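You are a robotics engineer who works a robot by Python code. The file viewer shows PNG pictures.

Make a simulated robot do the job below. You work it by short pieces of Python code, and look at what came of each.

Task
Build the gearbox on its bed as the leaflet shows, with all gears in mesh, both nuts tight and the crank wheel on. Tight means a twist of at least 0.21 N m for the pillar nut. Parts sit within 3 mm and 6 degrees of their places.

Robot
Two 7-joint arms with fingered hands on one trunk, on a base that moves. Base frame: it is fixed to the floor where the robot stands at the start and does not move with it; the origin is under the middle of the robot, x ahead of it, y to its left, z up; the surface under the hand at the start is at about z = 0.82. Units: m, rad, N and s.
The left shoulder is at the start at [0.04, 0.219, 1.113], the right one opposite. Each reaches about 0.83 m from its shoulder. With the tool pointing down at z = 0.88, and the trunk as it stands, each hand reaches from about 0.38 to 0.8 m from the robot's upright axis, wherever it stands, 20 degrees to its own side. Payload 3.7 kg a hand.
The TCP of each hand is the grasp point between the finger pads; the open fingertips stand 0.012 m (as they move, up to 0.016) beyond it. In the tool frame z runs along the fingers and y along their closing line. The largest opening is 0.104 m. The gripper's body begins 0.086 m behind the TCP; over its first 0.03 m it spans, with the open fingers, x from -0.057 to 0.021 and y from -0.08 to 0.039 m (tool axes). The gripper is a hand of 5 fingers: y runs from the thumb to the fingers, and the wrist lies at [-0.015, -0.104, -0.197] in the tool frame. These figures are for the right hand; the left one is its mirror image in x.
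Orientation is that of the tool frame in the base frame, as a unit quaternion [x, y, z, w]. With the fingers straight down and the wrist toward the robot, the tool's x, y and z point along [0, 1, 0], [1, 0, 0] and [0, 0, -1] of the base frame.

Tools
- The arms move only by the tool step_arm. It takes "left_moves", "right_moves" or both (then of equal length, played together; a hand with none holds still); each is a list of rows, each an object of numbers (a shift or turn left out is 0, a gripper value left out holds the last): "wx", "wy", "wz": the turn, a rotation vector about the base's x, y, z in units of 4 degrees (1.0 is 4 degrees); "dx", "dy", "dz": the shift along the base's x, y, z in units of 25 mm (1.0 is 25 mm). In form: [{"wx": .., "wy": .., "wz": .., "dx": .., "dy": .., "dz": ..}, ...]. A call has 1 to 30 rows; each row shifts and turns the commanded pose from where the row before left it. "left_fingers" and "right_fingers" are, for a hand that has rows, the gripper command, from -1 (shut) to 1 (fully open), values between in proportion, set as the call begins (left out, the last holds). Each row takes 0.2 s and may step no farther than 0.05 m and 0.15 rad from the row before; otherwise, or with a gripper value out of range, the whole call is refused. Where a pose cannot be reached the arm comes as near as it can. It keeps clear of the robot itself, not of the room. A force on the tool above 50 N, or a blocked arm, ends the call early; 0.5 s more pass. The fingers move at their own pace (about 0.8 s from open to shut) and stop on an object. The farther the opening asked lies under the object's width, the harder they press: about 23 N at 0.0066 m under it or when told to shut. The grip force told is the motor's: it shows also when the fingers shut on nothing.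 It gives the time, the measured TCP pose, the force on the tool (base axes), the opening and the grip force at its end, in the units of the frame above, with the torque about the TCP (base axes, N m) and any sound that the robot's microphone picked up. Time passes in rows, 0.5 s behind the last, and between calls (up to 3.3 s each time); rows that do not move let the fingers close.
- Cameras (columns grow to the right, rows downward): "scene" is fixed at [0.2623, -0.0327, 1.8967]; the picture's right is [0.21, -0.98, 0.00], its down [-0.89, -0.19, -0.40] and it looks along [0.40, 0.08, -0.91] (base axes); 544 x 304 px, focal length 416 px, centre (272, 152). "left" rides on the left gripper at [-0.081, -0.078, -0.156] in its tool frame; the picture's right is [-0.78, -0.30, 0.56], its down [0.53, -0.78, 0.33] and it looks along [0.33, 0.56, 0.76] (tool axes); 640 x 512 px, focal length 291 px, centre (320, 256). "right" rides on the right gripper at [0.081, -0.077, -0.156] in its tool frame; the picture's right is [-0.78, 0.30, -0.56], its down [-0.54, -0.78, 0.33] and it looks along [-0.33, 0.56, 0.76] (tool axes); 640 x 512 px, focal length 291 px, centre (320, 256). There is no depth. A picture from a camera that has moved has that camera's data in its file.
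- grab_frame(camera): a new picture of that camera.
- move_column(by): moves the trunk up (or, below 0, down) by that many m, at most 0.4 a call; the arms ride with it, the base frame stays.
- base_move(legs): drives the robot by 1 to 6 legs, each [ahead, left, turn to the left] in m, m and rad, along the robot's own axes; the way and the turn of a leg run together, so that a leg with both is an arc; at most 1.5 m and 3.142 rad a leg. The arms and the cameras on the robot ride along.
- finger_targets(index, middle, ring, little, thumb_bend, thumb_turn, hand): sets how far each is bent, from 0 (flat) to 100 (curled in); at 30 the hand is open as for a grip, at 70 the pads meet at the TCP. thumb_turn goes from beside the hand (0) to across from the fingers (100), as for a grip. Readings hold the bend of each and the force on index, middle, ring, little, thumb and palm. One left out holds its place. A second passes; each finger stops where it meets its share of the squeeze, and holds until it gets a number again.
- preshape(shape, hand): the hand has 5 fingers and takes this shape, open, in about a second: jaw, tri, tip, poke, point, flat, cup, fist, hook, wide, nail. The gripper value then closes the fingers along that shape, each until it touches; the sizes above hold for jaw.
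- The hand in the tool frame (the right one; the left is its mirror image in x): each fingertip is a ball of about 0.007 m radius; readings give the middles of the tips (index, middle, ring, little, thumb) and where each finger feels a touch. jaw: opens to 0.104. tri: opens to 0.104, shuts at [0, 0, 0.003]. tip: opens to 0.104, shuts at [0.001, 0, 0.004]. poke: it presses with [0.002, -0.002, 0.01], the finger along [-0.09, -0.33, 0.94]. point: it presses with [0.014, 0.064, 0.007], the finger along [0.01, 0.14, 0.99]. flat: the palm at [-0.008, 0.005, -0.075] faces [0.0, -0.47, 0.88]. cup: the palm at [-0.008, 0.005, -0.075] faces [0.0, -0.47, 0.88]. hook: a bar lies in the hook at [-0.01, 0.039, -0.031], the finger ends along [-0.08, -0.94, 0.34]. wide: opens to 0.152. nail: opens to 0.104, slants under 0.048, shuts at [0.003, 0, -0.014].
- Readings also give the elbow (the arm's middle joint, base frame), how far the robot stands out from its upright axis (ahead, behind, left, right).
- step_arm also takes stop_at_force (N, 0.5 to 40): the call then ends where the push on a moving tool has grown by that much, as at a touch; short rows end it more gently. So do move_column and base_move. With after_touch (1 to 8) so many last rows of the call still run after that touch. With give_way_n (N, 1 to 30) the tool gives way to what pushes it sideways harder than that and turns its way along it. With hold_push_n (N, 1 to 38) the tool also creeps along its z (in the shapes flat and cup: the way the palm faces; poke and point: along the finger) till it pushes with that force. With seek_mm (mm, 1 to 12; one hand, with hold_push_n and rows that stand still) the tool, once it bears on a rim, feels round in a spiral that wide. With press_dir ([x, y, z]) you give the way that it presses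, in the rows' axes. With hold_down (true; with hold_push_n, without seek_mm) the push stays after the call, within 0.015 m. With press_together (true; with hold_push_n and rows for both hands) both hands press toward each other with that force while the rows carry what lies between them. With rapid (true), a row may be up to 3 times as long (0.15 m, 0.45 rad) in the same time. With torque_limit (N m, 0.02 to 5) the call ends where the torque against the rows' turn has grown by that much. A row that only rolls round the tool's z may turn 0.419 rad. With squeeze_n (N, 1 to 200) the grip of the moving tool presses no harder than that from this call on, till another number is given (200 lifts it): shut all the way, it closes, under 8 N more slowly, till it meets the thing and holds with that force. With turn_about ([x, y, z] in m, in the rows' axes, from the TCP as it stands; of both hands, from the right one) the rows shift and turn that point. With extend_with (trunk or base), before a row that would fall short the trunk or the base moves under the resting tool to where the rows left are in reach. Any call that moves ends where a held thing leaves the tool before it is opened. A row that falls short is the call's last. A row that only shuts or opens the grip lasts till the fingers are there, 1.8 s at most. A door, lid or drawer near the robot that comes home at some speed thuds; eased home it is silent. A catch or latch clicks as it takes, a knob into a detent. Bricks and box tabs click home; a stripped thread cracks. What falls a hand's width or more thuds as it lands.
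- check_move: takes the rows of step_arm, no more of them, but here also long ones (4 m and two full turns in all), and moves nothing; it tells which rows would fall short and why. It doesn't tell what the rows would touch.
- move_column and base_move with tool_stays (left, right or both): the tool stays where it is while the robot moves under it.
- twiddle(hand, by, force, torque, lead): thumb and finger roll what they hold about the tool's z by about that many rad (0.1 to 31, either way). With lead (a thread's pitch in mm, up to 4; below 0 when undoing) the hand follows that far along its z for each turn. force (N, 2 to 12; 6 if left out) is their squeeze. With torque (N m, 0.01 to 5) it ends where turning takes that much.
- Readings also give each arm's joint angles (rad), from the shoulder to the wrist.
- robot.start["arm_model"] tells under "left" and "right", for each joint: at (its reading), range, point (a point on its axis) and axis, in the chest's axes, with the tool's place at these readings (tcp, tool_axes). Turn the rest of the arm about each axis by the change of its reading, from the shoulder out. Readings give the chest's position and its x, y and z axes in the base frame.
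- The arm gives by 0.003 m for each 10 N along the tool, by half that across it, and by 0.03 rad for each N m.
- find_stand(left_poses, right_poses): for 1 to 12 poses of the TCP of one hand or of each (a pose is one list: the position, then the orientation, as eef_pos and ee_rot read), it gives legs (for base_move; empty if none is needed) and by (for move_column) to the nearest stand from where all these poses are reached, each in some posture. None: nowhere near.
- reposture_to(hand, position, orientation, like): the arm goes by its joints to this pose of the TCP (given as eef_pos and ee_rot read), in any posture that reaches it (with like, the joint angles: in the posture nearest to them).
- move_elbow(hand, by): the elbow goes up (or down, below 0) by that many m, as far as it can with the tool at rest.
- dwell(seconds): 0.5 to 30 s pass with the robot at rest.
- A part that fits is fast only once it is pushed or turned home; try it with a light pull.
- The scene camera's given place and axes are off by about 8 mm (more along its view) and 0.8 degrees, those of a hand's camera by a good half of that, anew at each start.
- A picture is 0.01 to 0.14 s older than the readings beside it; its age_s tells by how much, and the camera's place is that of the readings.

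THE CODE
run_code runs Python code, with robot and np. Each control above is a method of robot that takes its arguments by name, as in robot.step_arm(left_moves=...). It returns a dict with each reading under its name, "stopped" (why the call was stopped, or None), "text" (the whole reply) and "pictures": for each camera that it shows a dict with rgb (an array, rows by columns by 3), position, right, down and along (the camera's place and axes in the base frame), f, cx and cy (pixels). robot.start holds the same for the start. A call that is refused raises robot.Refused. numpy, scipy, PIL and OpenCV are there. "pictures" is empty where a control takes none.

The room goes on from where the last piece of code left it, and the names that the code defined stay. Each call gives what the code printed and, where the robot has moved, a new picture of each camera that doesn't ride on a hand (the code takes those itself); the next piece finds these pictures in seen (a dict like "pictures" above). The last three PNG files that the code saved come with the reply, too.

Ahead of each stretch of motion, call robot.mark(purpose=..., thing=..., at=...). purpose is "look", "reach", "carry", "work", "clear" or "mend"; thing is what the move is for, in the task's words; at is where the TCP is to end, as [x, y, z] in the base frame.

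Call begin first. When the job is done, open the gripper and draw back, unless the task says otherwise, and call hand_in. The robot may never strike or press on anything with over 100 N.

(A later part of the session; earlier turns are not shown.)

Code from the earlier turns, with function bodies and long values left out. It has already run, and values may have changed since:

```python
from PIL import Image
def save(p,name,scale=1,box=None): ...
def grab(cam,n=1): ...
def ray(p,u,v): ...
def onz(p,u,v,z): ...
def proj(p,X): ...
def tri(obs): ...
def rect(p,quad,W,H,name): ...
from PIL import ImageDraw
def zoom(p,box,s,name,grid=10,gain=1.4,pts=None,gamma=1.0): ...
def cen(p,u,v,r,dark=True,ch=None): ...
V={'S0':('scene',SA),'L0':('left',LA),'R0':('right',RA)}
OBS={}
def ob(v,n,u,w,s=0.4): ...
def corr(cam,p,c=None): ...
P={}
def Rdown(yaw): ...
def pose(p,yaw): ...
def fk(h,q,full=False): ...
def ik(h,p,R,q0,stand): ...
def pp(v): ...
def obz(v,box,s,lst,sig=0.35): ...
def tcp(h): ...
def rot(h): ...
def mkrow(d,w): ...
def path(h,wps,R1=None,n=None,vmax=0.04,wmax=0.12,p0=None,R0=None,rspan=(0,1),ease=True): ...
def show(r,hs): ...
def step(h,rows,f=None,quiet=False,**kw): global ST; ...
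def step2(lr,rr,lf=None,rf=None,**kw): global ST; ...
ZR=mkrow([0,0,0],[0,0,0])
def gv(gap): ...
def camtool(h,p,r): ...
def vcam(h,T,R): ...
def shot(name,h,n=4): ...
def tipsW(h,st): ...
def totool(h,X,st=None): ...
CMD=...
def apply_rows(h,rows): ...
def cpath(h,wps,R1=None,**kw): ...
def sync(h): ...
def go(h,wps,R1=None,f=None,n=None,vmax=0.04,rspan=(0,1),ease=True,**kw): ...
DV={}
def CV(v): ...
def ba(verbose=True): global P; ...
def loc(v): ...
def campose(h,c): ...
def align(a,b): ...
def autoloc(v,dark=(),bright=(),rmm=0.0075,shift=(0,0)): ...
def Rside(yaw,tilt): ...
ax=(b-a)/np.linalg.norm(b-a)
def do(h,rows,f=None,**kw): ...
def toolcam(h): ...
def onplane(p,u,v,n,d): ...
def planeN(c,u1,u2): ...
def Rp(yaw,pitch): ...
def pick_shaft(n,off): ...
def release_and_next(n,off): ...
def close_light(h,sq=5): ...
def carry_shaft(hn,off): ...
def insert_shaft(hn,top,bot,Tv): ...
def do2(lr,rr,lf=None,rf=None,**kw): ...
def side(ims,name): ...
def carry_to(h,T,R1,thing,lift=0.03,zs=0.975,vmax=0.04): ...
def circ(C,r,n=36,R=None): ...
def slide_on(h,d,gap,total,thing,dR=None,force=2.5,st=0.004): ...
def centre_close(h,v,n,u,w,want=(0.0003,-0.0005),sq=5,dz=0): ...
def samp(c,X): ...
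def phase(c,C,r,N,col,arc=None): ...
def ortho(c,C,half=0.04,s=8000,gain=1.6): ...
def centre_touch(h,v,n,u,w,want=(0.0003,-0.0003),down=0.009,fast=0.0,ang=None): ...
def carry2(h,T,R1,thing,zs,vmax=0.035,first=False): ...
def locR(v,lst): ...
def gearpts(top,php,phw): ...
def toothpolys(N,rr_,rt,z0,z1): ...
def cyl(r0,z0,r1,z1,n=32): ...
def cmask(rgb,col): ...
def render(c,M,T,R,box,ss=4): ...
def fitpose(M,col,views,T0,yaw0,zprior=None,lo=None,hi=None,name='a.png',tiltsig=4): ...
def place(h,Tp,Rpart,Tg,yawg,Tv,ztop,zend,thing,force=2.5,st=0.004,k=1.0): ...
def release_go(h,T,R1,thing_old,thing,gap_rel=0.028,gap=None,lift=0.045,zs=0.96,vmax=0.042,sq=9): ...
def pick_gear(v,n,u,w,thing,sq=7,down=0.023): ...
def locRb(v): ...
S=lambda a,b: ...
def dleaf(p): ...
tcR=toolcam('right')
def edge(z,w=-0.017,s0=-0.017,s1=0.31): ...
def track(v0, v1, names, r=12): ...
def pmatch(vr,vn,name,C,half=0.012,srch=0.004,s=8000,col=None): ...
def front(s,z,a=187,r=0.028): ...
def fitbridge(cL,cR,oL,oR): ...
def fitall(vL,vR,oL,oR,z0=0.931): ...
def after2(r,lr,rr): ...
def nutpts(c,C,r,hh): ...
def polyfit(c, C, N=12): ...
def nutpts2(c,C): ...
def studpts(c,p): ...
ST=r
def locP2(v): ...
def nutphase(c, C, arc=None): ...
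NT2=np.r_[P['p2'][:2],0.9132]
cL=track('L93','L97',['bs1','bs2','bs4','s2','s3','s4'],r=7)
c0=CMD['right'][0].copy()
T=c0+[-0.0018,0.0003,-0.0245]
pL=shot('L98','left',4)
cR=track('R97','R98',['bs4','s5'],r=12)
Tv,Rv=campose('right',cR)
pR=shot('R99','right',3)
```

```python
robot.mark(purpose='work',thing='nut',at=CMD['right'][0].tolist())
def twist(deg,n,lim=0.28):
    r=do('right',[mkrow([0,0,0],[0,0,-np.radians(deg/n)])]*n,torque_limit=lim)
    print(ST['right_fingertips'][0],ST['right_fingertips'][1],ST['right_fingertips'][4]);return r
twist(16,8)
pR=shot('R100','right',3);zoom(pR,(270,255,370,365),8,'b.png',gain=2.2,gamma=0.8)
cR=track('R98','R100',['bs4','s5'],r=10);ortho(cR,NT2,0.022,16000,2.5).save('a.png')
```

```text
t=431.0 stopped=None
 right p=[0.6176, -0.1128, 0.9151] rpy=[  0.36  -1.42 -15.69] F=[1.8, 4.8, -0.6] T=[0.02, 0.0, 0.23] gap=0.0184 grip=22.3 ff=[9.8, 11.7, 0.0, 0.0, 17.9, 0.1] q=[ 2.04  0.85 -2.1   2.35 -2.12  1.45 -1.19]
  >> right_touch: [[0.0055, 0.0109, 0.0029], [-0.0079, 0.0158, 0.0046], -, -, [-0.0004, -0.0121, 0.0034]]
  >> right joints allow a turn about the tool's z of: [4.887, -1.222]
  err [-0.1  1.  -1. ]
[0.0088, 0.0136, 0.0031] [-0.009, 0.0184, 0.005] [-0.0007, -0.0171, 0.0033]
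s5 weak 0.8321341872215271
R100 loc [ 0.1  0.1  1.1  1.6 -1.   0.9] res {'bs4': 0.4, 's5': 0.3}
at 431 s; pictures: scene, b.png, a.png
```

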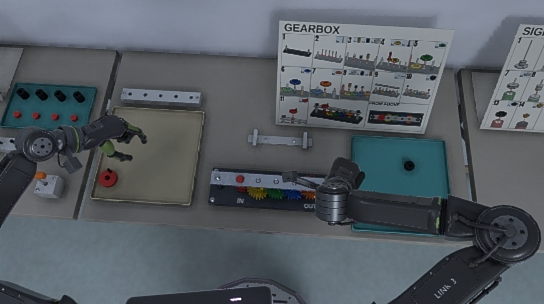

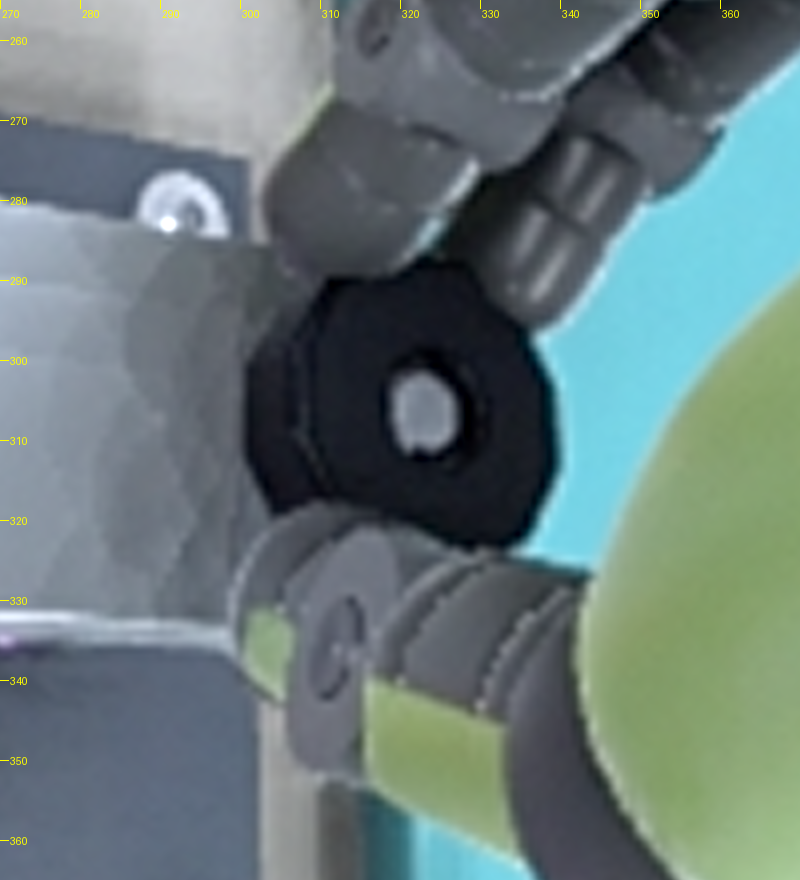

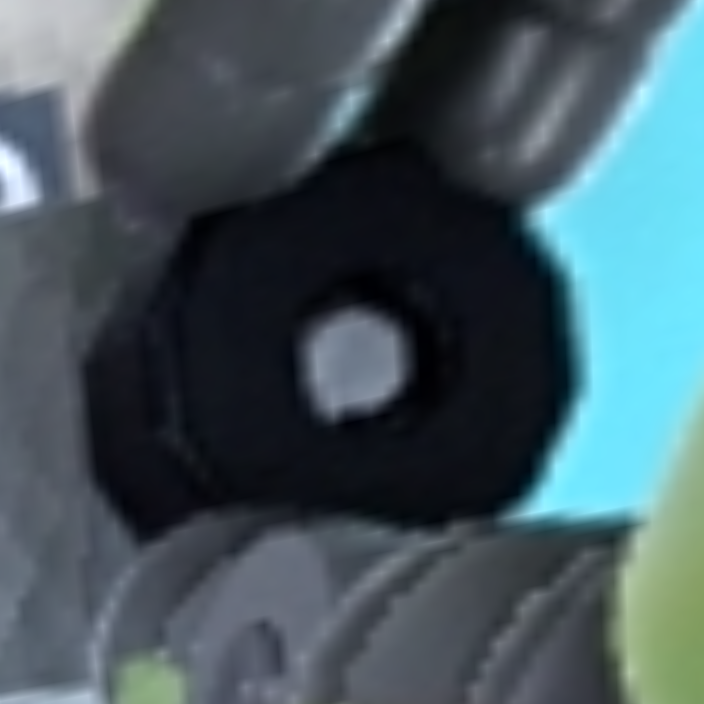

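```python
twist(8,5,0.085)
pR=shot('R101','right',3);zoom(pR,(270,255,370,365),8,'b.png',gain=2.2,gamma=0.8)
cR=track('R100','R101',['bs4','s5'],r=10);ortho(cR,NT2,0.022,16000,2.5).save('a.png')
```

```text
t=432.3 stopped=None
 right p=[0.6181, -0.1125, 0.9151] rpy=[  0.52  -1.3  -23.26] F=[1.5, 6.2, -0.3] T=[0.0, 0.02, 0.24] gap=0.0186 grip=21.7 ff=[11.2, 11.0, 0.0, 0.0, 18.4, 0.0] q=[ 2.02  0.8  -2.08  2.32 -2.07  1.52 -1.06]
  >> right_touch: [[0.0058, 0.0111, 0.0028], [-0.0083, 0.0152, 0.004], -, -, [-0.001, -0.0119, 0.0031]]
  >> right joints allow a turn about the tool's z of: [4.712, -1.222]
  err [ 0.4  1.3 -1. ]
[0.0087, 0.0126, 0.0027] [-0.009, 0.0184, 0.005] [-0.0002, -0.0172, 0.002]
R101 loc [ 0.9  1.5  1.4  0.5 -0.3  0.1] res {'bs4': 0.5, 's5': 0.5}
at 432 s; pictures: scene, b.png, a.png
```

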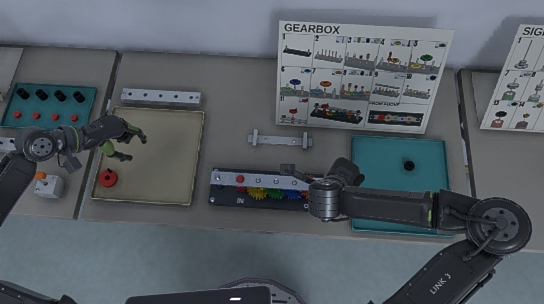

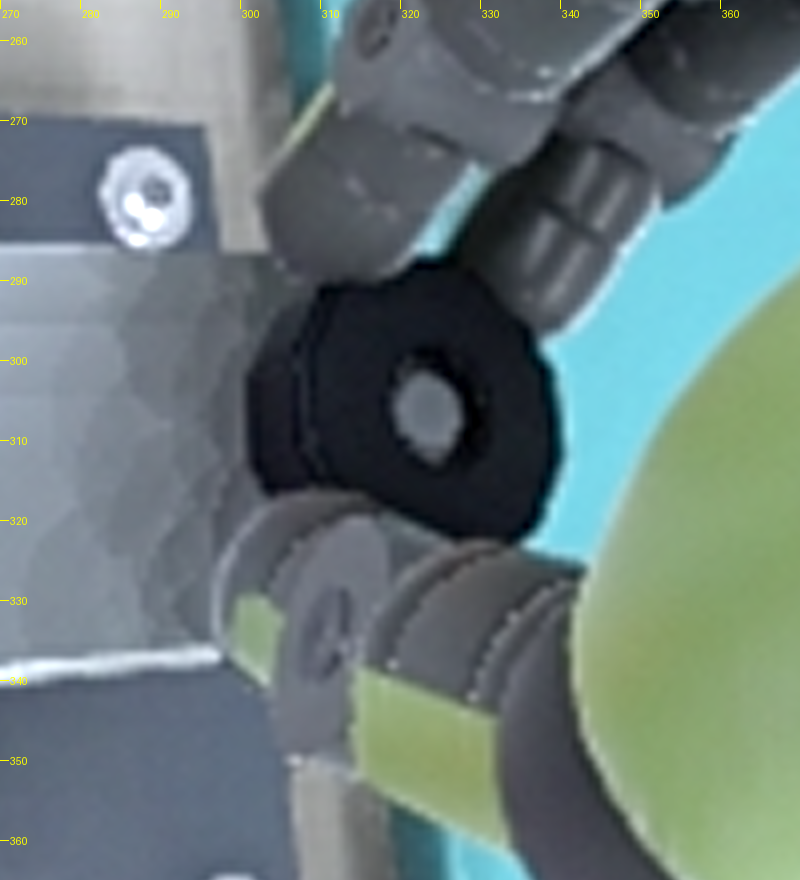

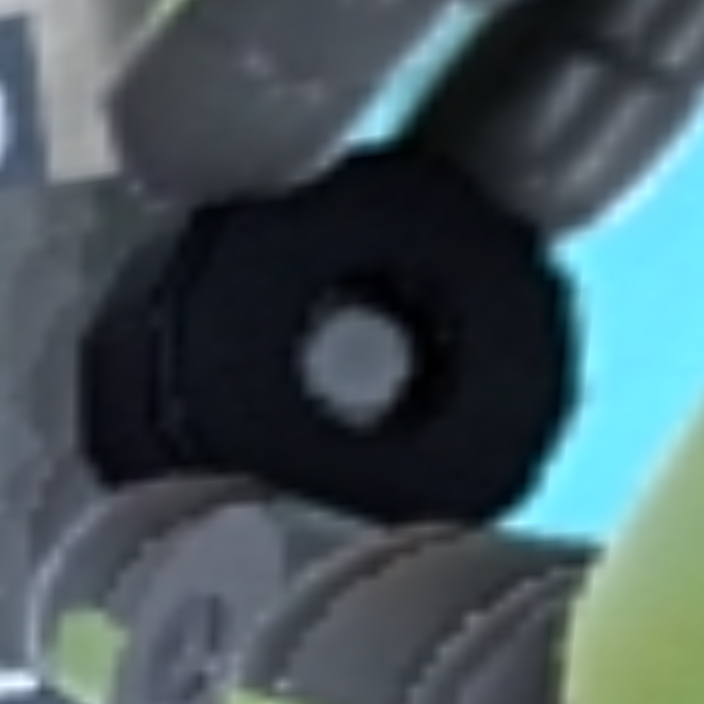

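```python
pR=shot('R101b','right',12);DV['R101b']=DV['R101']
for k in [k for k in OBS if k[0]=='R101']: OBS[('R101b',k[1])]=OBS[k]
loc('R101b')
def outline(v,a0,a1,z=0.9132):
    c=CV(v);t=np.radians(np.arange(a0,a1,1.0));rs=np.linspace(0.0105,0.0165,61);out=[]
    for a in t:
        pts=np.c_[P['p2'][0]+rs*np.cos(a),P['p2'][1]+rs*np.sin(a),np.full(61,z)];I=samp(c,pts)[0][:,1];lo=I[:8].mean();hi=I[-8:].mean()
        out.append(rs[0]+np.clip((hi-I)/(hi-lo),0,1).sum()*(rs[1]-rs[0]))
    return np.degrees(t),np.array(out)*1e3
import matplotlib;matplotlib.use('Agg');import matplotlib.pyplot as plt
fig,ax=plt.subplots(figsize=(10,6))
for i,v in enumerate(['R97','R98','R100','R101b']):
    a,r_=outline(v,-135,-45);k=np.polyfit(a,r_,2);ax.plot(a,r_-np.polyval(k,a)+0.5*i,label=v)
ax.legend();ax.grid();fig.savefig('a.png')
```

```text
R101b loc [ 0.9  1.5  1.4  0.5 -0.3  0.1] res {'bs4': 0.5, 's5': 0.5}
Traceback (most recent call last):
  File "code169", line 10, in <module>
    import matplotlib;matplotlib.use('Agg');import matplotlib.pyplot as plt
    ^^^^^^^^^^^^^^^^^
ModuleNotFoundError: No module named 'matplotlib'
at 432 s; pictures: none, as the robot has not moved
```

```python
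def plotc(curves,name,x0,x1):
    im=Image.new('RGB',(1000,700),'white');d=ImageDraw.Draw(im)
    for x in range(x0,x1+1,10): X=(x-x0)/(x1-x0)*960+20;d.line([(X,0),(X,700)],fill=(200,200,200));d.text((X+2,2),str(x),fill=0)
    for i,(lab,a,y) in enumerate(curves):
        d.line([((p-x0)/(x1-x0)*960+20,110+i*150-q*250) for p,q in zip(a,y)],fill=(200,0,0),width=2);d.text((5,60+i*150),lab,fill=0)
    im.save(name)
cs=[]
for v in ['R97','R98','R100','R101b']:
    a,r_=outline(v,-135,-55);k=np.polyfit(a,r_,2);y=r_-np.polyval(k,a);cs.append((v,a,y))
    A=np.c_[np.ones(len(a)),a,a*a,np.cos(np.radians(12*a)),np.sin(np.radians(12*a))];k=np.linalg.lstsq(A,r_,rcond=None)[0];print(v,round(np.degrees(np.arctan2(k[4],k[3]))/12%30,1),np.hypot(k[3],k[4]).round(2))
plotc(cs,'a.png',-140,-50)
```

```text
R97 20.4 0.17
R98 20.7 0.17
R100 22.2 0.16
R101b 16.3 0.13
at 432 s; pictures: a.png
```

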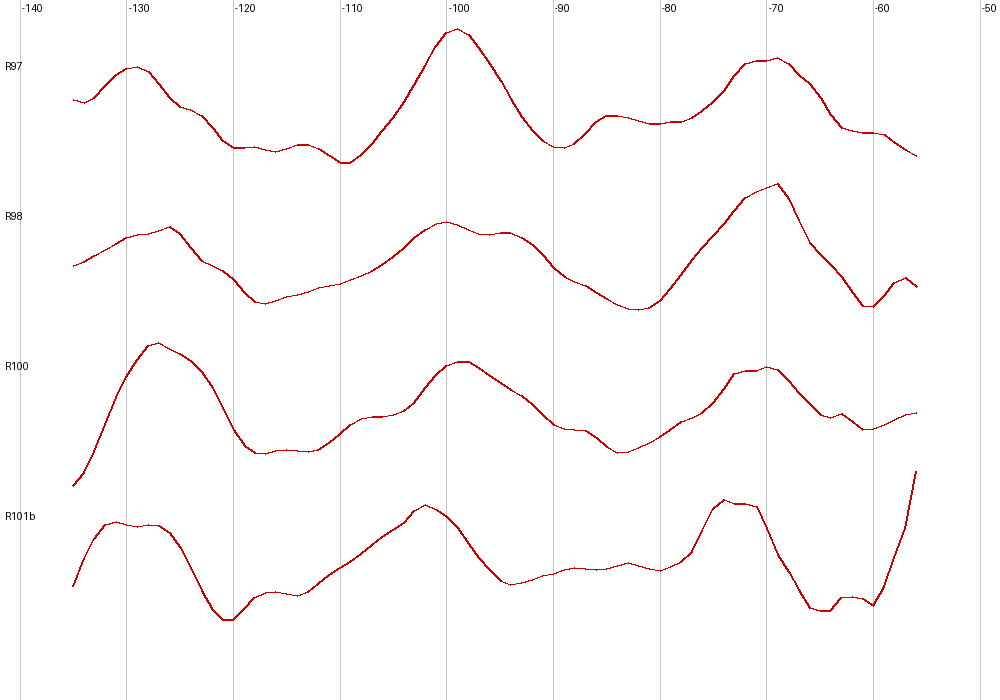

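```python
r=do('right',[mkrow([0.0001,0.0003,0],[0,0,-np.radians(2)])]*3+[mkrow([0,0,0],[0,0,-np.radians(2)])]*5,torque_limit=0.075)
print(ST['right_fingertips'])
pR=shot('R102','right',8);zoom(pR,(270,255,370,365),8,'b.png',gain=2.2,gamma=0.8)
cR=autoloc('R102',bright=['bs4'],rmm=0.005);ob('R102','p2',*cen(pR,323,306.5,7,False),0.2);cR=loc('R102');ortho(cR,NT2,0.022,16000,2.5).save('a.png')
```

```text
t=434.3 stopped=None
 right p=[0.6255, -0.1117, 0.9159] rpy=[  0.96  -1.46 -39.85] F=[17.9, 4.5, 0.4] T=[0.06, -0.07, 0.2] gap=0.0082 grip=22.1 ff=[0.0, 11.4, 0.0, 0.0, 16.7, 0.0] q=[ 2.    0.69 -2.05  2.23 -1.94  1.66 -0.8 ]
  >> right_touch: [-, [-0.0088, 0.0117, 0.0052], -, -, [0.0068, 0.0032, 0.0029]]
  >> right joints allow a turn about the tool's z of: [4.363, -1.571]
  err [ 7.5  1.2 -0.2]
[[0.008, 0.0066, 0.0031], [-0.0105, 0.0158, 0.0044], [-0.0242, -0.0041, -0.0655], [-0.037, -0.0058, -0.0705], [0.0096, 0.003, -0.0025]]
R102 loc [ 0.4 -0.2  0.1  0.5  0.9 -0.3] res {'bs4': 0.0}
R102 loc [ 5.8  0.9  0.5  2.2 -0.5  5. ] res {'bs4': 5.3, 'p2': 0.4}
at 434 s; pictures: scene, b.png, a.png
```

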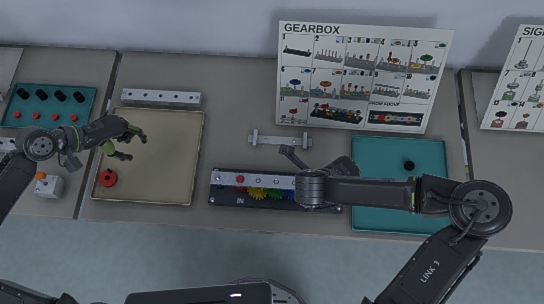

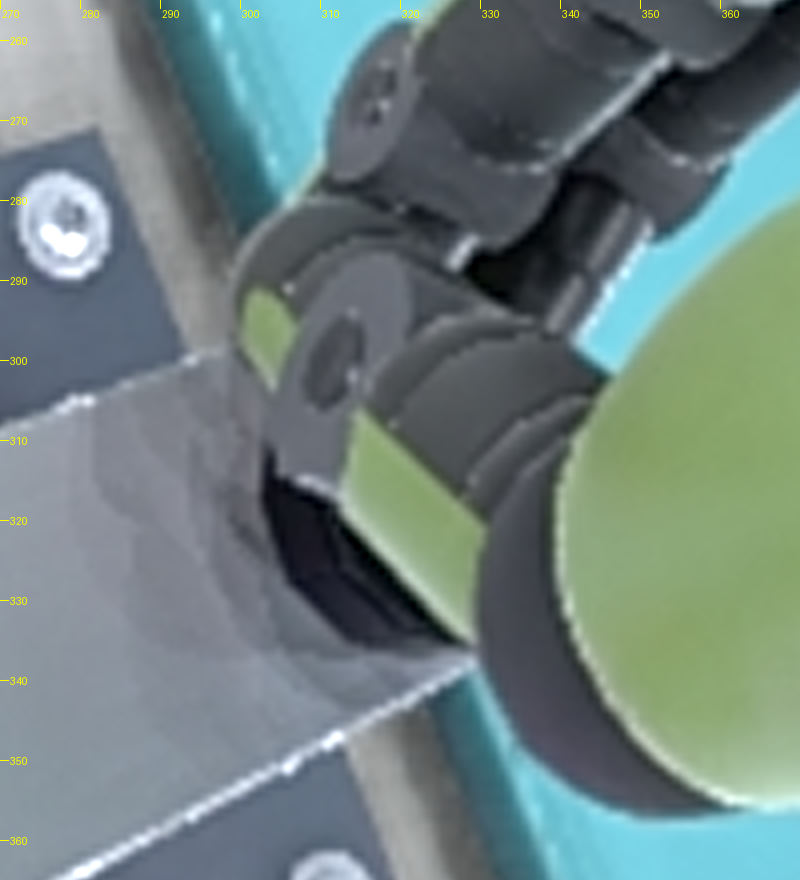

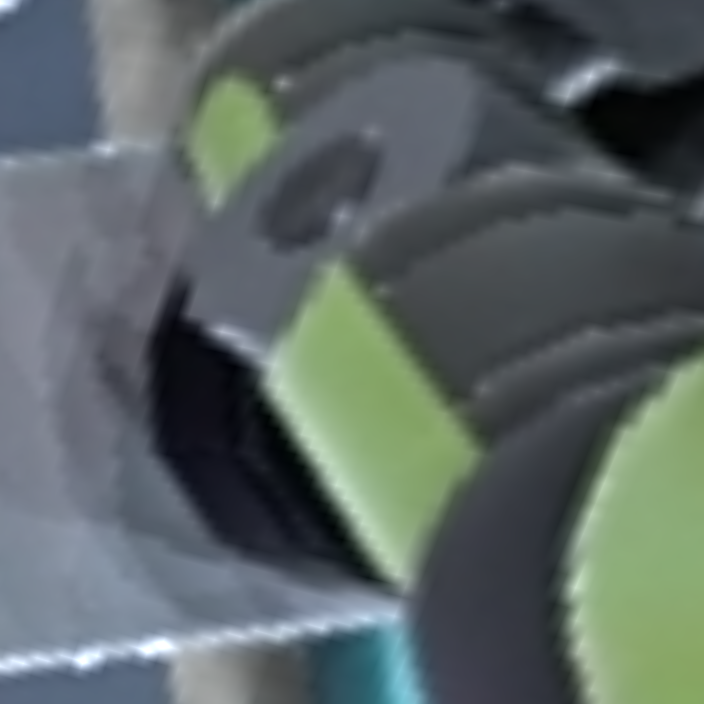

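```python
robot.mark(purpose='clear',thing='nut',at=(CMD['right'][0]+[0.005,0.001,0.02]).tolist())
do('right',[mkrow([0.005,0.001,0.002],[0,0,0]),mkrow([0.001,0,0.004],[0,0,0]),mkrow([0,0,0.007],[0,0,0]),mkrow([0,0,0.008],[0,0,0])],gv(0.045))
print(ST['right_fingertips'])
pR=shot('R103','right',10);pL=shot('L103','left',6)
cR=autoloc('R103',bright=['bs4','bs3'],rmm=0.005)
zoom(pR,(180,220,380,420),5,'b.png',gain=1.8,pts=[proj(cR,P[n]) for n in ('p2','s5','bs3','bs4')]);zoom(pL,(570,10,640,65),14,'a.png',gain=2,gamma=0.8)
```

```text
t=436.1 stopped=None
 right p=[0.6233, -0.1125, 0.9347] rpy=[  0.19  -1.23 -39.84] F=[-0.1, -0.6, 0.2] T=[-0.01, -0.01, 0.0] gap=0.045 grip=0.1 ff=[0.0, 0.1, 0.0, 0.0, 0.1, 0.0] q=[ 2.03  0.69 -2.02  2.21 -1.88  1.69 -0.85]
  >> right joints allow a turn about the tool's z of: [4.538, -1.571]
  err [-0.7 -0.6 -2.4]
[[0.0076, 0.0281, 0.0039], [-0.0095, 0.0301, 0.0037], [-0.0248, -0.0069, -0.0554], [-0.037, -0.0075, -0.0629], [-0.0006, -0.0308, 0.0032]]
R103 loc [ 1.2 -0.1 -1.1  0.2  1.5 -5.4] res {'bs4': 1.2, 'bs3': 0.8}
at 436 s; pictures: scene, b.png, a.png
```

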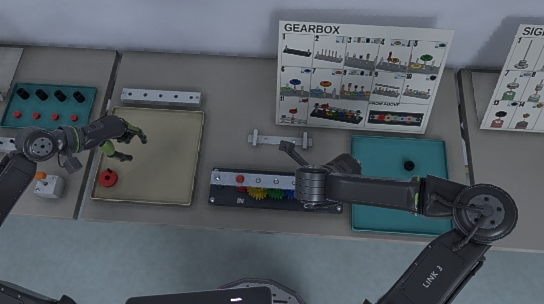

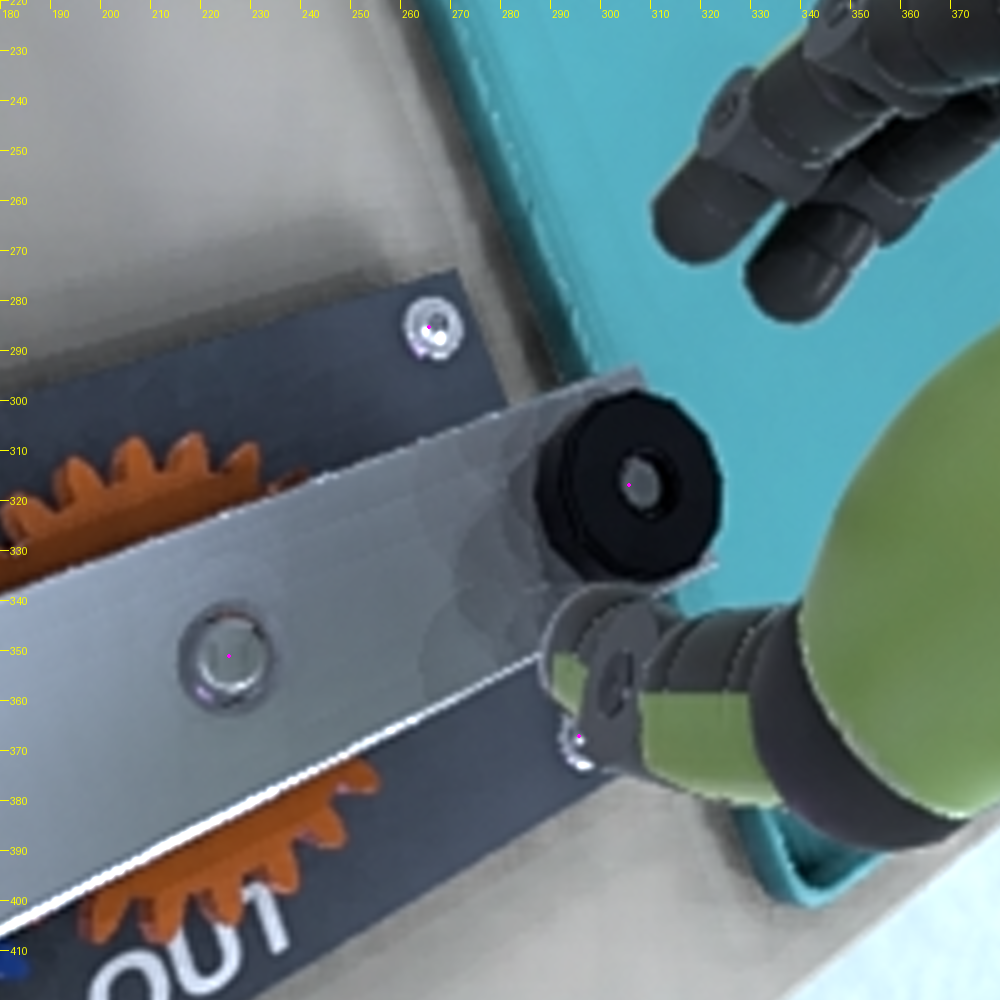

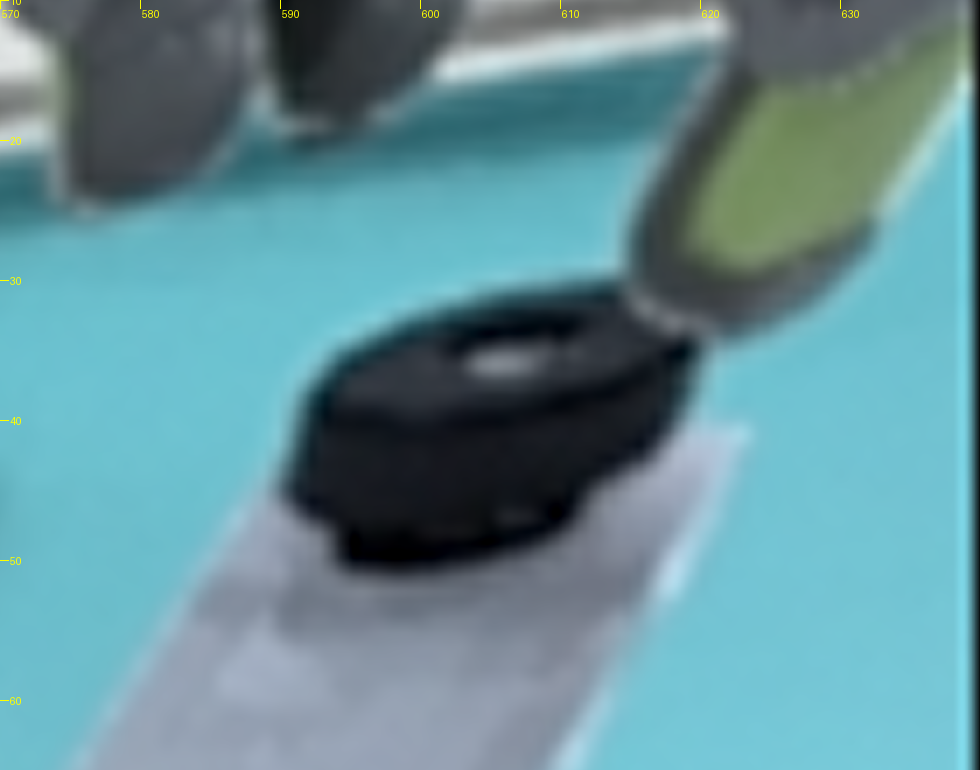

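```python
OBS.pop(('R103','bs4'));obz('R103',(180,220),5,[('bs3',434,328),('s5',226,657)],0.3);ob('R103','p2',*cen(pR,308,316.5,6,False),0.25);cR=loc('R103')
cs=[]
for v,a0,a1 in [('R97',-135,-5),('R98',-135,-55),('R101b',-135,-55),('R103',-165,-15)]:
    a,r_=outline(v,a0,a1);k=np.polyfit(a,r_,3);y=r_-np.polyval(k,a);cs.append((v,a,y))
    A=np.c_[np.ones(len(a)),a,a*a,a**3,np.cos(np.radians(12*a)),np.sin(np.radians(12*a))];k=np.linalg.lstsq(A,r_,rcond=None)[0];print(v,round(np.degrees(np.arctan2(k[5],k[4]))/12%30,1),np.hypot(k[4],k[5]).round(2))
plotc(cs,'a.png',-170,0);ortho(cR,NT2,0.022,16000,2.5).save('b.png')
```

```text
R103 loc [ 0.5  1.3  2.2  2.7 -0.9 -1.7] res {'bs3': 0.5, 's5': 1.1, 'p2': 0.6}
R97 18.7 0.1
R98 20.7 0.17
R101b 16.4 0.14
R103 18.8 0.14
at 436 s; pictures: a.png, b.png
```

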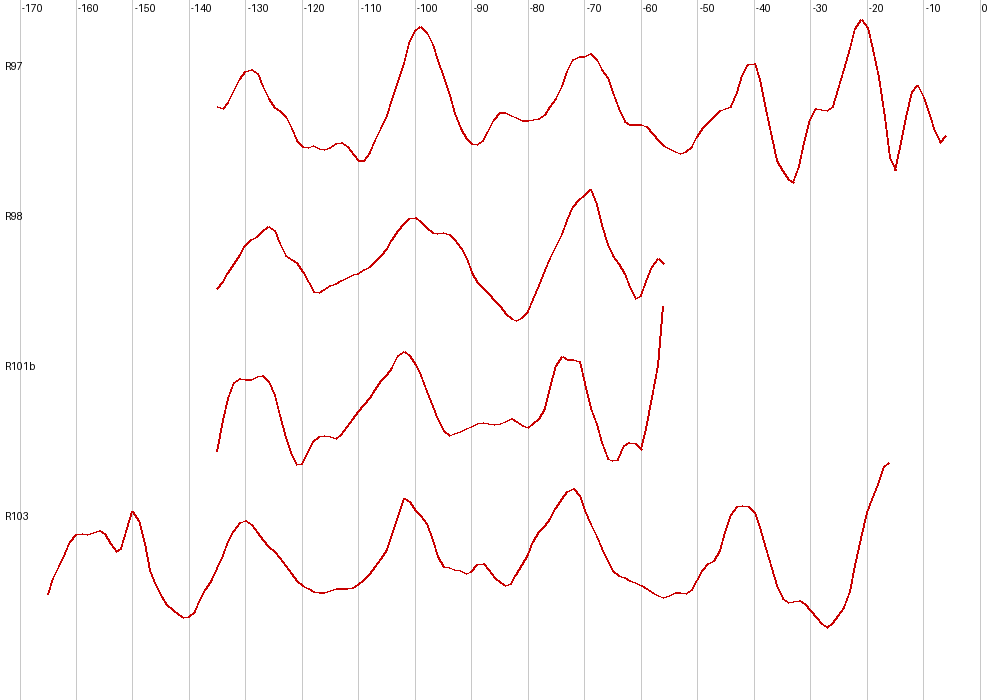

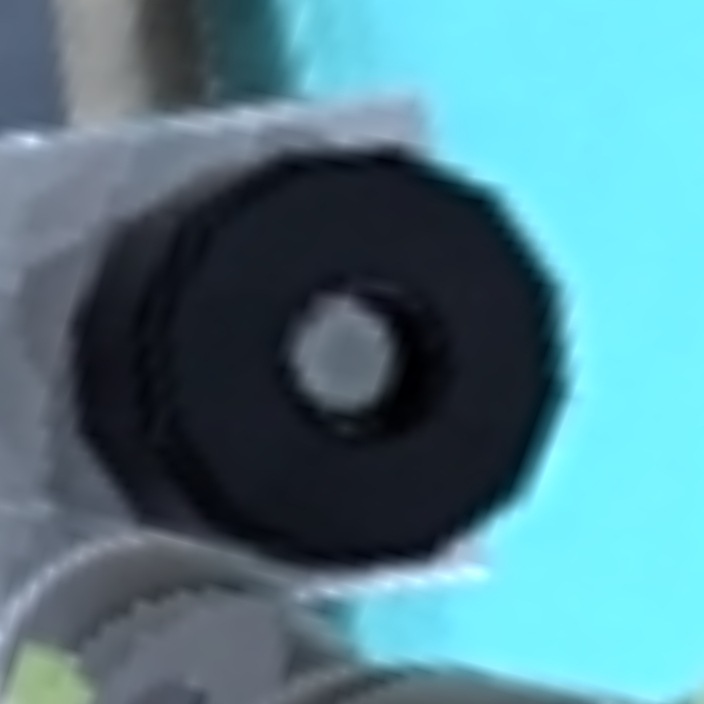

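```python
G=P['nutA']+[0.0003,0.0006,0.004];RN=Rp(-9.7,-1.5);c0=CMD['right'][0].copy()
rows=cpath('right',[c0+[0.02,-0.03,0.008],G+[-0.02,0.035,0.075],G+[0,0,0.03],G+[0,0,0.014],G],RN,vmax=0.04,rspan=(0.05,0.75))
print(len(rows),robot.check_move(right_moves=rows)['text'][:200])
robot.mark(purpose='reach',thing='nut',at=G.tolist())
ST=robot.preshape(shape='tip',hand='right')
do('right',rows,gv(0.037),squeeze_n=9)
pL=shot('L104','left',6);pR=shot('R104','right',4)
cL=track('L97','L104',['bs1','bs2','bs4','s2','s3','s4'],r=7)
zoom(pL,(525,15,590,65),14,'a.png',gain=2.2,gamma=0.8);zoom(pR,(270,255,370,365),8,'b.png',gain=3,gamma=0.8)
```

```text
10 every row is in reach
right fingertips at the last pose, as now bent (base frame): [[0.765, -0.305, 0.838], [0.763, -0.322, 0.838], [0.723, -0.331, 0.897], [0.72, -0.343, 0.903], [0.705, -0.303, 0.838
t=440.3 stopped=None
 right p=[0.7347, -0.3088, 0.8419] rpy=[ 0.35 -1.19 -9.98] F=[0.2, -1.4, -0.3] T=[-0.02, 0.01, 0.0] gap=0.0359 grip=0.0 ff=[0.0, 0.0, 0.0, 0.0, 0.0, 0.1] q=[ 1.84  1.27 -2.13  1.81 -2.2   0.87 -2.  ]
  >> right joints allow a turn about the tool's z of: [3.142, -0.524]
  err [-0.5 -1.6 -1.5]
L104 loc [ 1.4 -1.5  0.4  1.  -2.7  3.2] res {'bs1': 0.5, 'bs2': 0.4, 'bs4': 0.7, 's2': 0.7, 's3': 0.4, 's4': 0.4}
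at 440 s; pictures: scene, a.png, b.png
```

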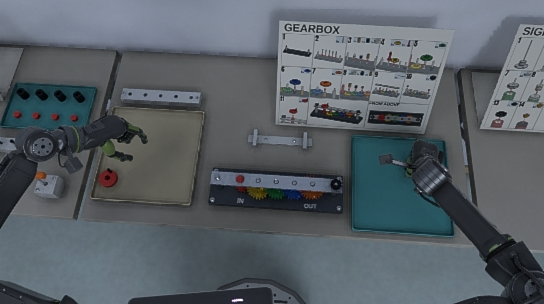

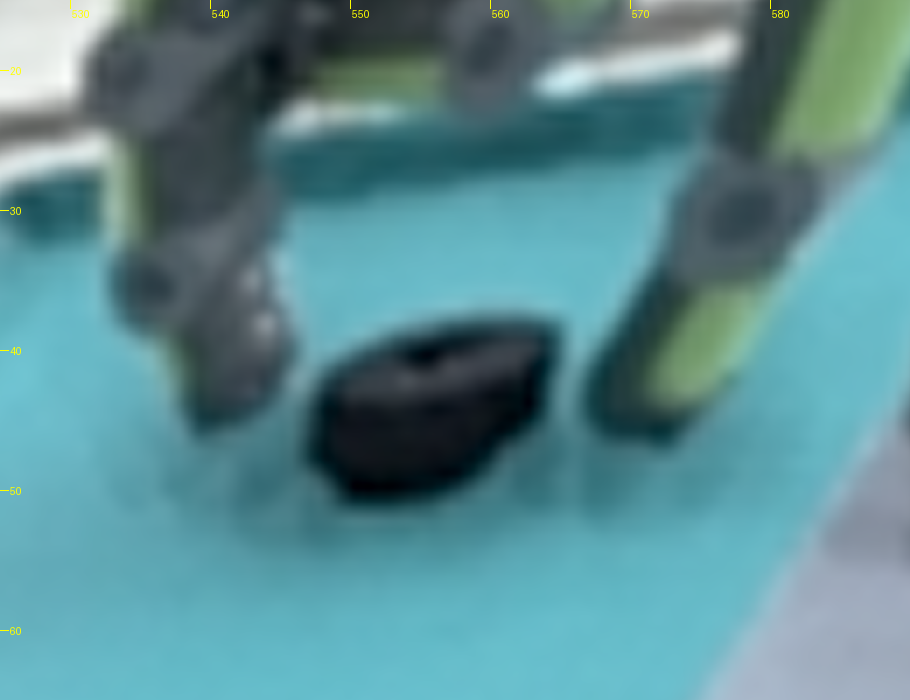

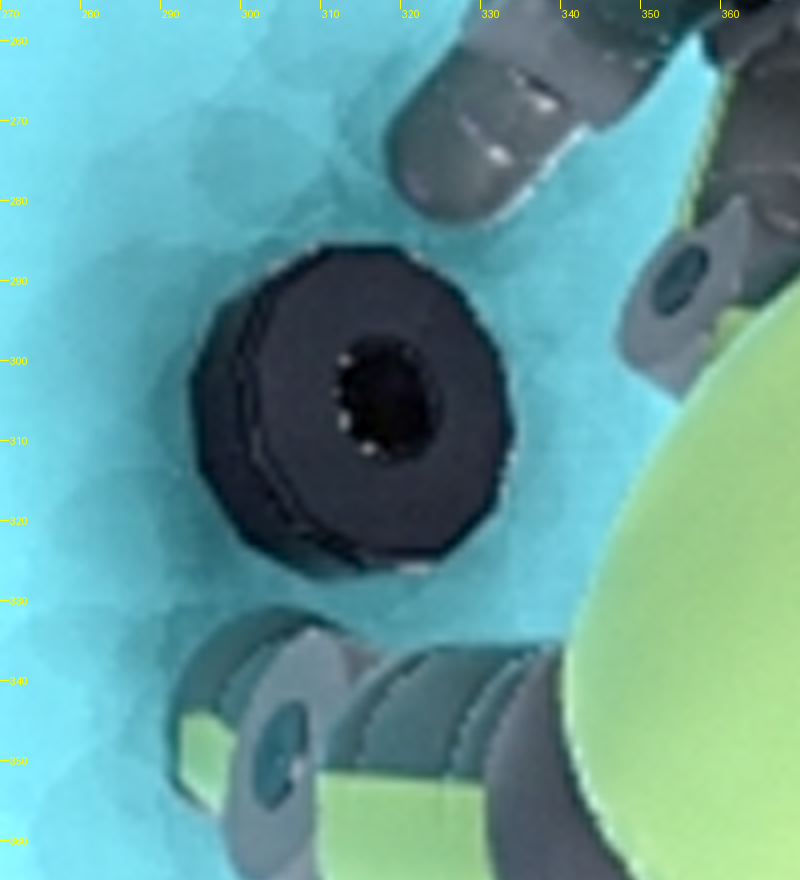

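```python
cR=CV('R104');Tv,Rv=campose('right',cR);u=(318.2,304.7)
X=tri([(cL,555.7,41.2),(cR,*u)]);print(X,Rv.inv().apply(X[0]-Tv).round(4),Tv.round(4))
print([onz(tcR,*u,z).round(4).tolist() for z in (0,0.001,0.002,0.003)])
```

```text
(array([ 0.73546338, -0.30885582,  0.83844816]), [array([-0.4, -0.1]), array([-0.1,  1. ])]) [ 0.0004 -0.0003  0.0024] [ 0.7356 -0.3094  0.8408]
[[0.0018, -0.0009, 0.0], [0.0013, -0.0003, 0.001], [0.0008, 0.0002, 0.002], [0.0003, 0.0007, 0.003]]
at 440 s; pictures: none, as the robot has not moved
```

```python
do('right',[mkrow([0.001,0.0008,-0.0025],[0,0,0])])
do('right',[ZR],-1,squeeze_n=6)
print(ST['right_fingertips'])
pR=shot('R105','right',3);zoom(pR,(270,255,370,365),8,'b.png',gain=3,gamma=0.8)
print(robot.check_move(right_moves=cpath('right',[np.array([0.70,-0.2,0.96]),np.array([0.62,0.05,0.975]),P['p1']+[0,0,0.02]],Rp(15,-1.5)))['text'][:300])
```

```text
t=440.8 stopped=None
 right p=[0.7369, -0.3085, 0.8397] rpy=[ 0.35 -1.19 -9.98] F=[-0.5, -1.1, 0.3] T=[-0.02, 0.03, 0.01] gap=0.0359 grip=0.0 ff=[0.1, 0.1, 0.0, 0.0, 0.1, 0.0] q=[ 1.83  1.26 -2.13  1.81 -2.2   0.87 -1.99]
  >> right joints allow a turn about the tool's z of: [3.142, -0.524]
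  err [ 0.7 -2.1 -1.2]
t=441.9 stopped=None
 right p=[0.7369, -0.3084, 0.8397] rpy=[ 0.33 -1.03 -9.98] F=[-1.0, 0.0, 0.2] T=[0.01, 0.01, -0.01] gap=0.0288 grip=6.0 ff=[3.3, 0.0, 0.0, 0.0, 3.6, 0.0] q=[ 1.83  1.26 -2.13  1.81 -2.2   0.87 -1.99]
  >> left_mean force: [0.11, 0.11, 0.32]
  >> right_mean force: [0.33, 0.25, 0.1]
  >> right_touch: [[-0.0001, 0.0148, 0.0038], -, -, -, [-0.0002, -0.0125, 0.0023]]
  >> right joints allow a turn about the tool's z of: [3.142, -0.524]
  err [ 0.7 -2.  -1.2]
[[0.0012, 0.0204, 0.0025], [-0.0081, -0.0044, -0.049], [-0.025, -0.0065, -0.0568], [-0.036, -0.008, -0.0643], [0.0001, -0.0183, 0.0018]]
every row is in reach
right fingertips at the last pose, as now bent (base frame): [[0.601, 0.182, 0.927], [0.579, 0.165, 0.978], [0.58, 0.149, 0.986], [0.582, 0.138, 0.993], [0.563, 0.17, 0.927]]
at 442 s; pictures: scene, b.png
```

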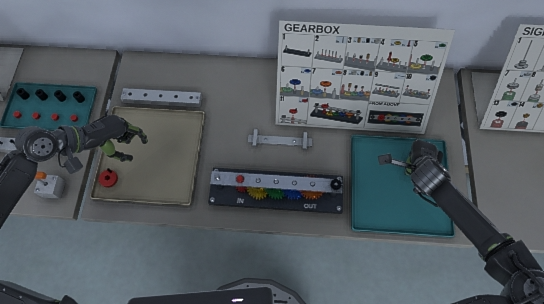

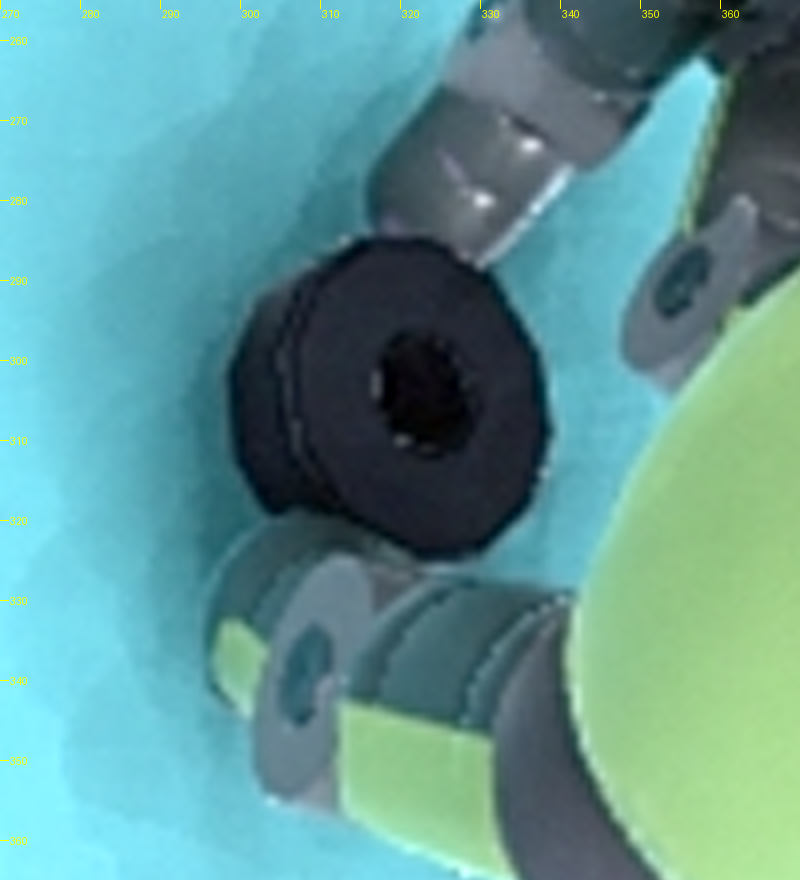

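```python
RN1=Rp(20,-1.5)
carry2('right',P['p1']+[0.000,0.002,0.0215],RN1,'nut',0.972,vmax=0.036,first=True)
pL=shot('L106','left',6);pR=shot('R106','right',4)
cL=track('L104','L106',['bs1','bs2'],r=7);cR=CV('R106')
zoom(pL,(470,130,570,230),9,'a.png',gain=1.8,gamma=0.85,pts=[proj(cL,P['p1'])]);zoom(pR,(180,200,460,460),4,'b.png',gain=1.6,grid=20,pts=[proj(cR,P[n]) for n in ('p1','bs1','bs2','s2','s3')])
```

```text
t=448.8 stopped=None
 right p=[0.5834, 0.1771, 0.9306] rpy=[ 0.26 -1.36 19.79] F=[-0.1, -1.0, -0.3] T=[-0.01, 0.01, -0.04] gap=0.0238 grip=6.4 ff=[5.6, 0.0, 0.0, 0.0, 5.5, 0.0] q=[ 1.9   0.1  -1.81  1.91 -2.02  1.3  -1.42]
  >> right_touch: [[-0.0008, 0.0147, 0.0034], -, -, -, [-0.0011, -0.013, 0.0033]]
  >> right joints allow a turn about the tool's z of: [2.094, -1.047]
  err [ 1.8 -1.3 -2.4]
[0.0003, 0.019, 0.0042] [-0.0002, -0.0183, 0.0031]
L106 loc [ 0.5 -0.4 -0.7  0.7  2.4 -1.3] res {'bs1': 0.2, 'bs2': 0.3}
at 449 s; pictures: scene, a.png, b.png
```

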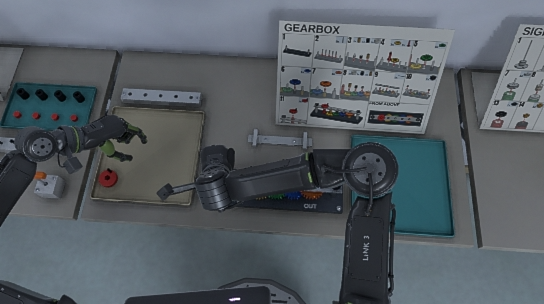

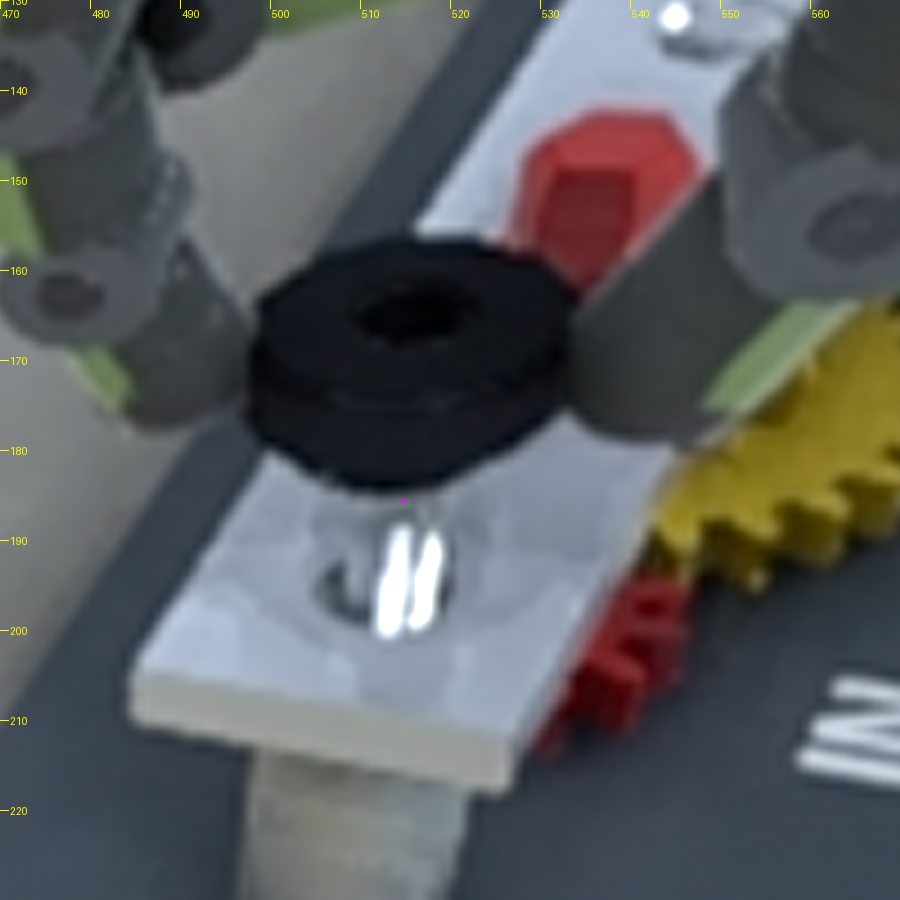

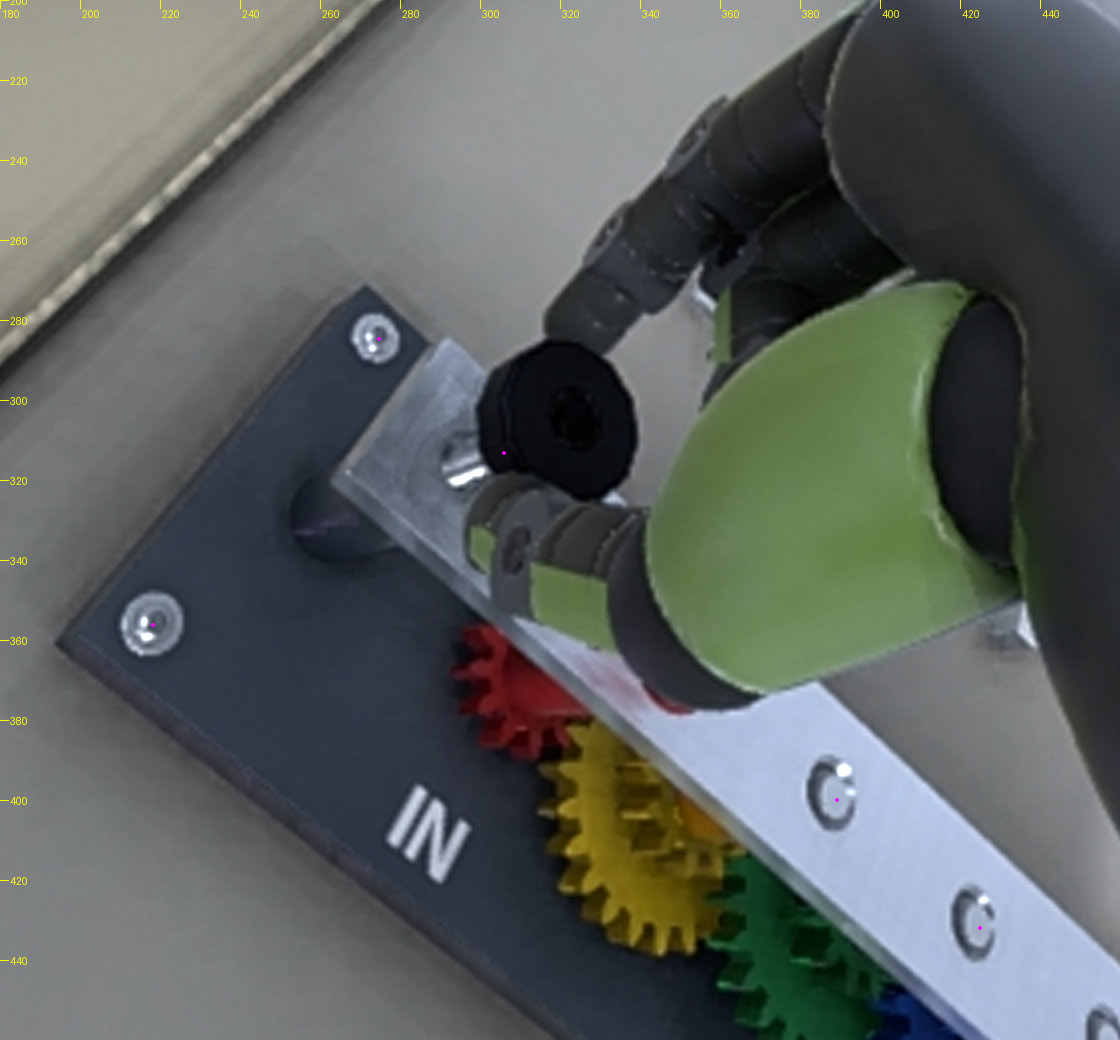

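```python
obz('R106',(180,200),4,[('bs1',376,339),('bs2',152,624),('s2',835,793),('s3',977,922)],0.35);cR=loc('R106')
X=tri([(cL,470+412/9,130+315/9),(cR,180+575/4,200+418/4)]);print(X,P['p1'])
Tv,Rv=campose('right',cR);print(Tv.round(4),Rv.inv().apply(X[0]-Tv).round(4),(CMD['right'][0]-Tv).round(4))
def nutpts2(c,C): return np.r_[nutpts(c,C,0.0135,0.008),proj(c,circ(C-[0,0,0.014],0.0085,20))]
zoom(pL,(490,150,545,205),15,'a.png',gain=2,gamma=0.8,pts=np.r_[nutpts2(cL,X[0]),studpts(cL,P['p1'])]);zoom(pR,(280,278,345,333),14,'b.png',gain=2.2,gamma=0.8,pts=np.r_[nutpts2(cR,X[0]),studpts(cR,P['p1'])])
```

```text
R106 loc [ 0.3  0.2 -0.8 -0.6  2.4  4.2] res {'bs1': 0.4, 'bs2': 0.1, 's2': 0.4, 's3': 0.1}
(array([0.58355657, 0.17604163, 0.93230524]), [array([0.1, 0.1]), array([ 0.2, -0.1])]) [0.58160745 0.1764399  0.9115129 ]
[0.582  0.1772 0.9315] [-0.0016  0.0011 -0.0008] [-0.0004  0.0012  0.0015]
at 449 s; pictures: a.png, b.png
```

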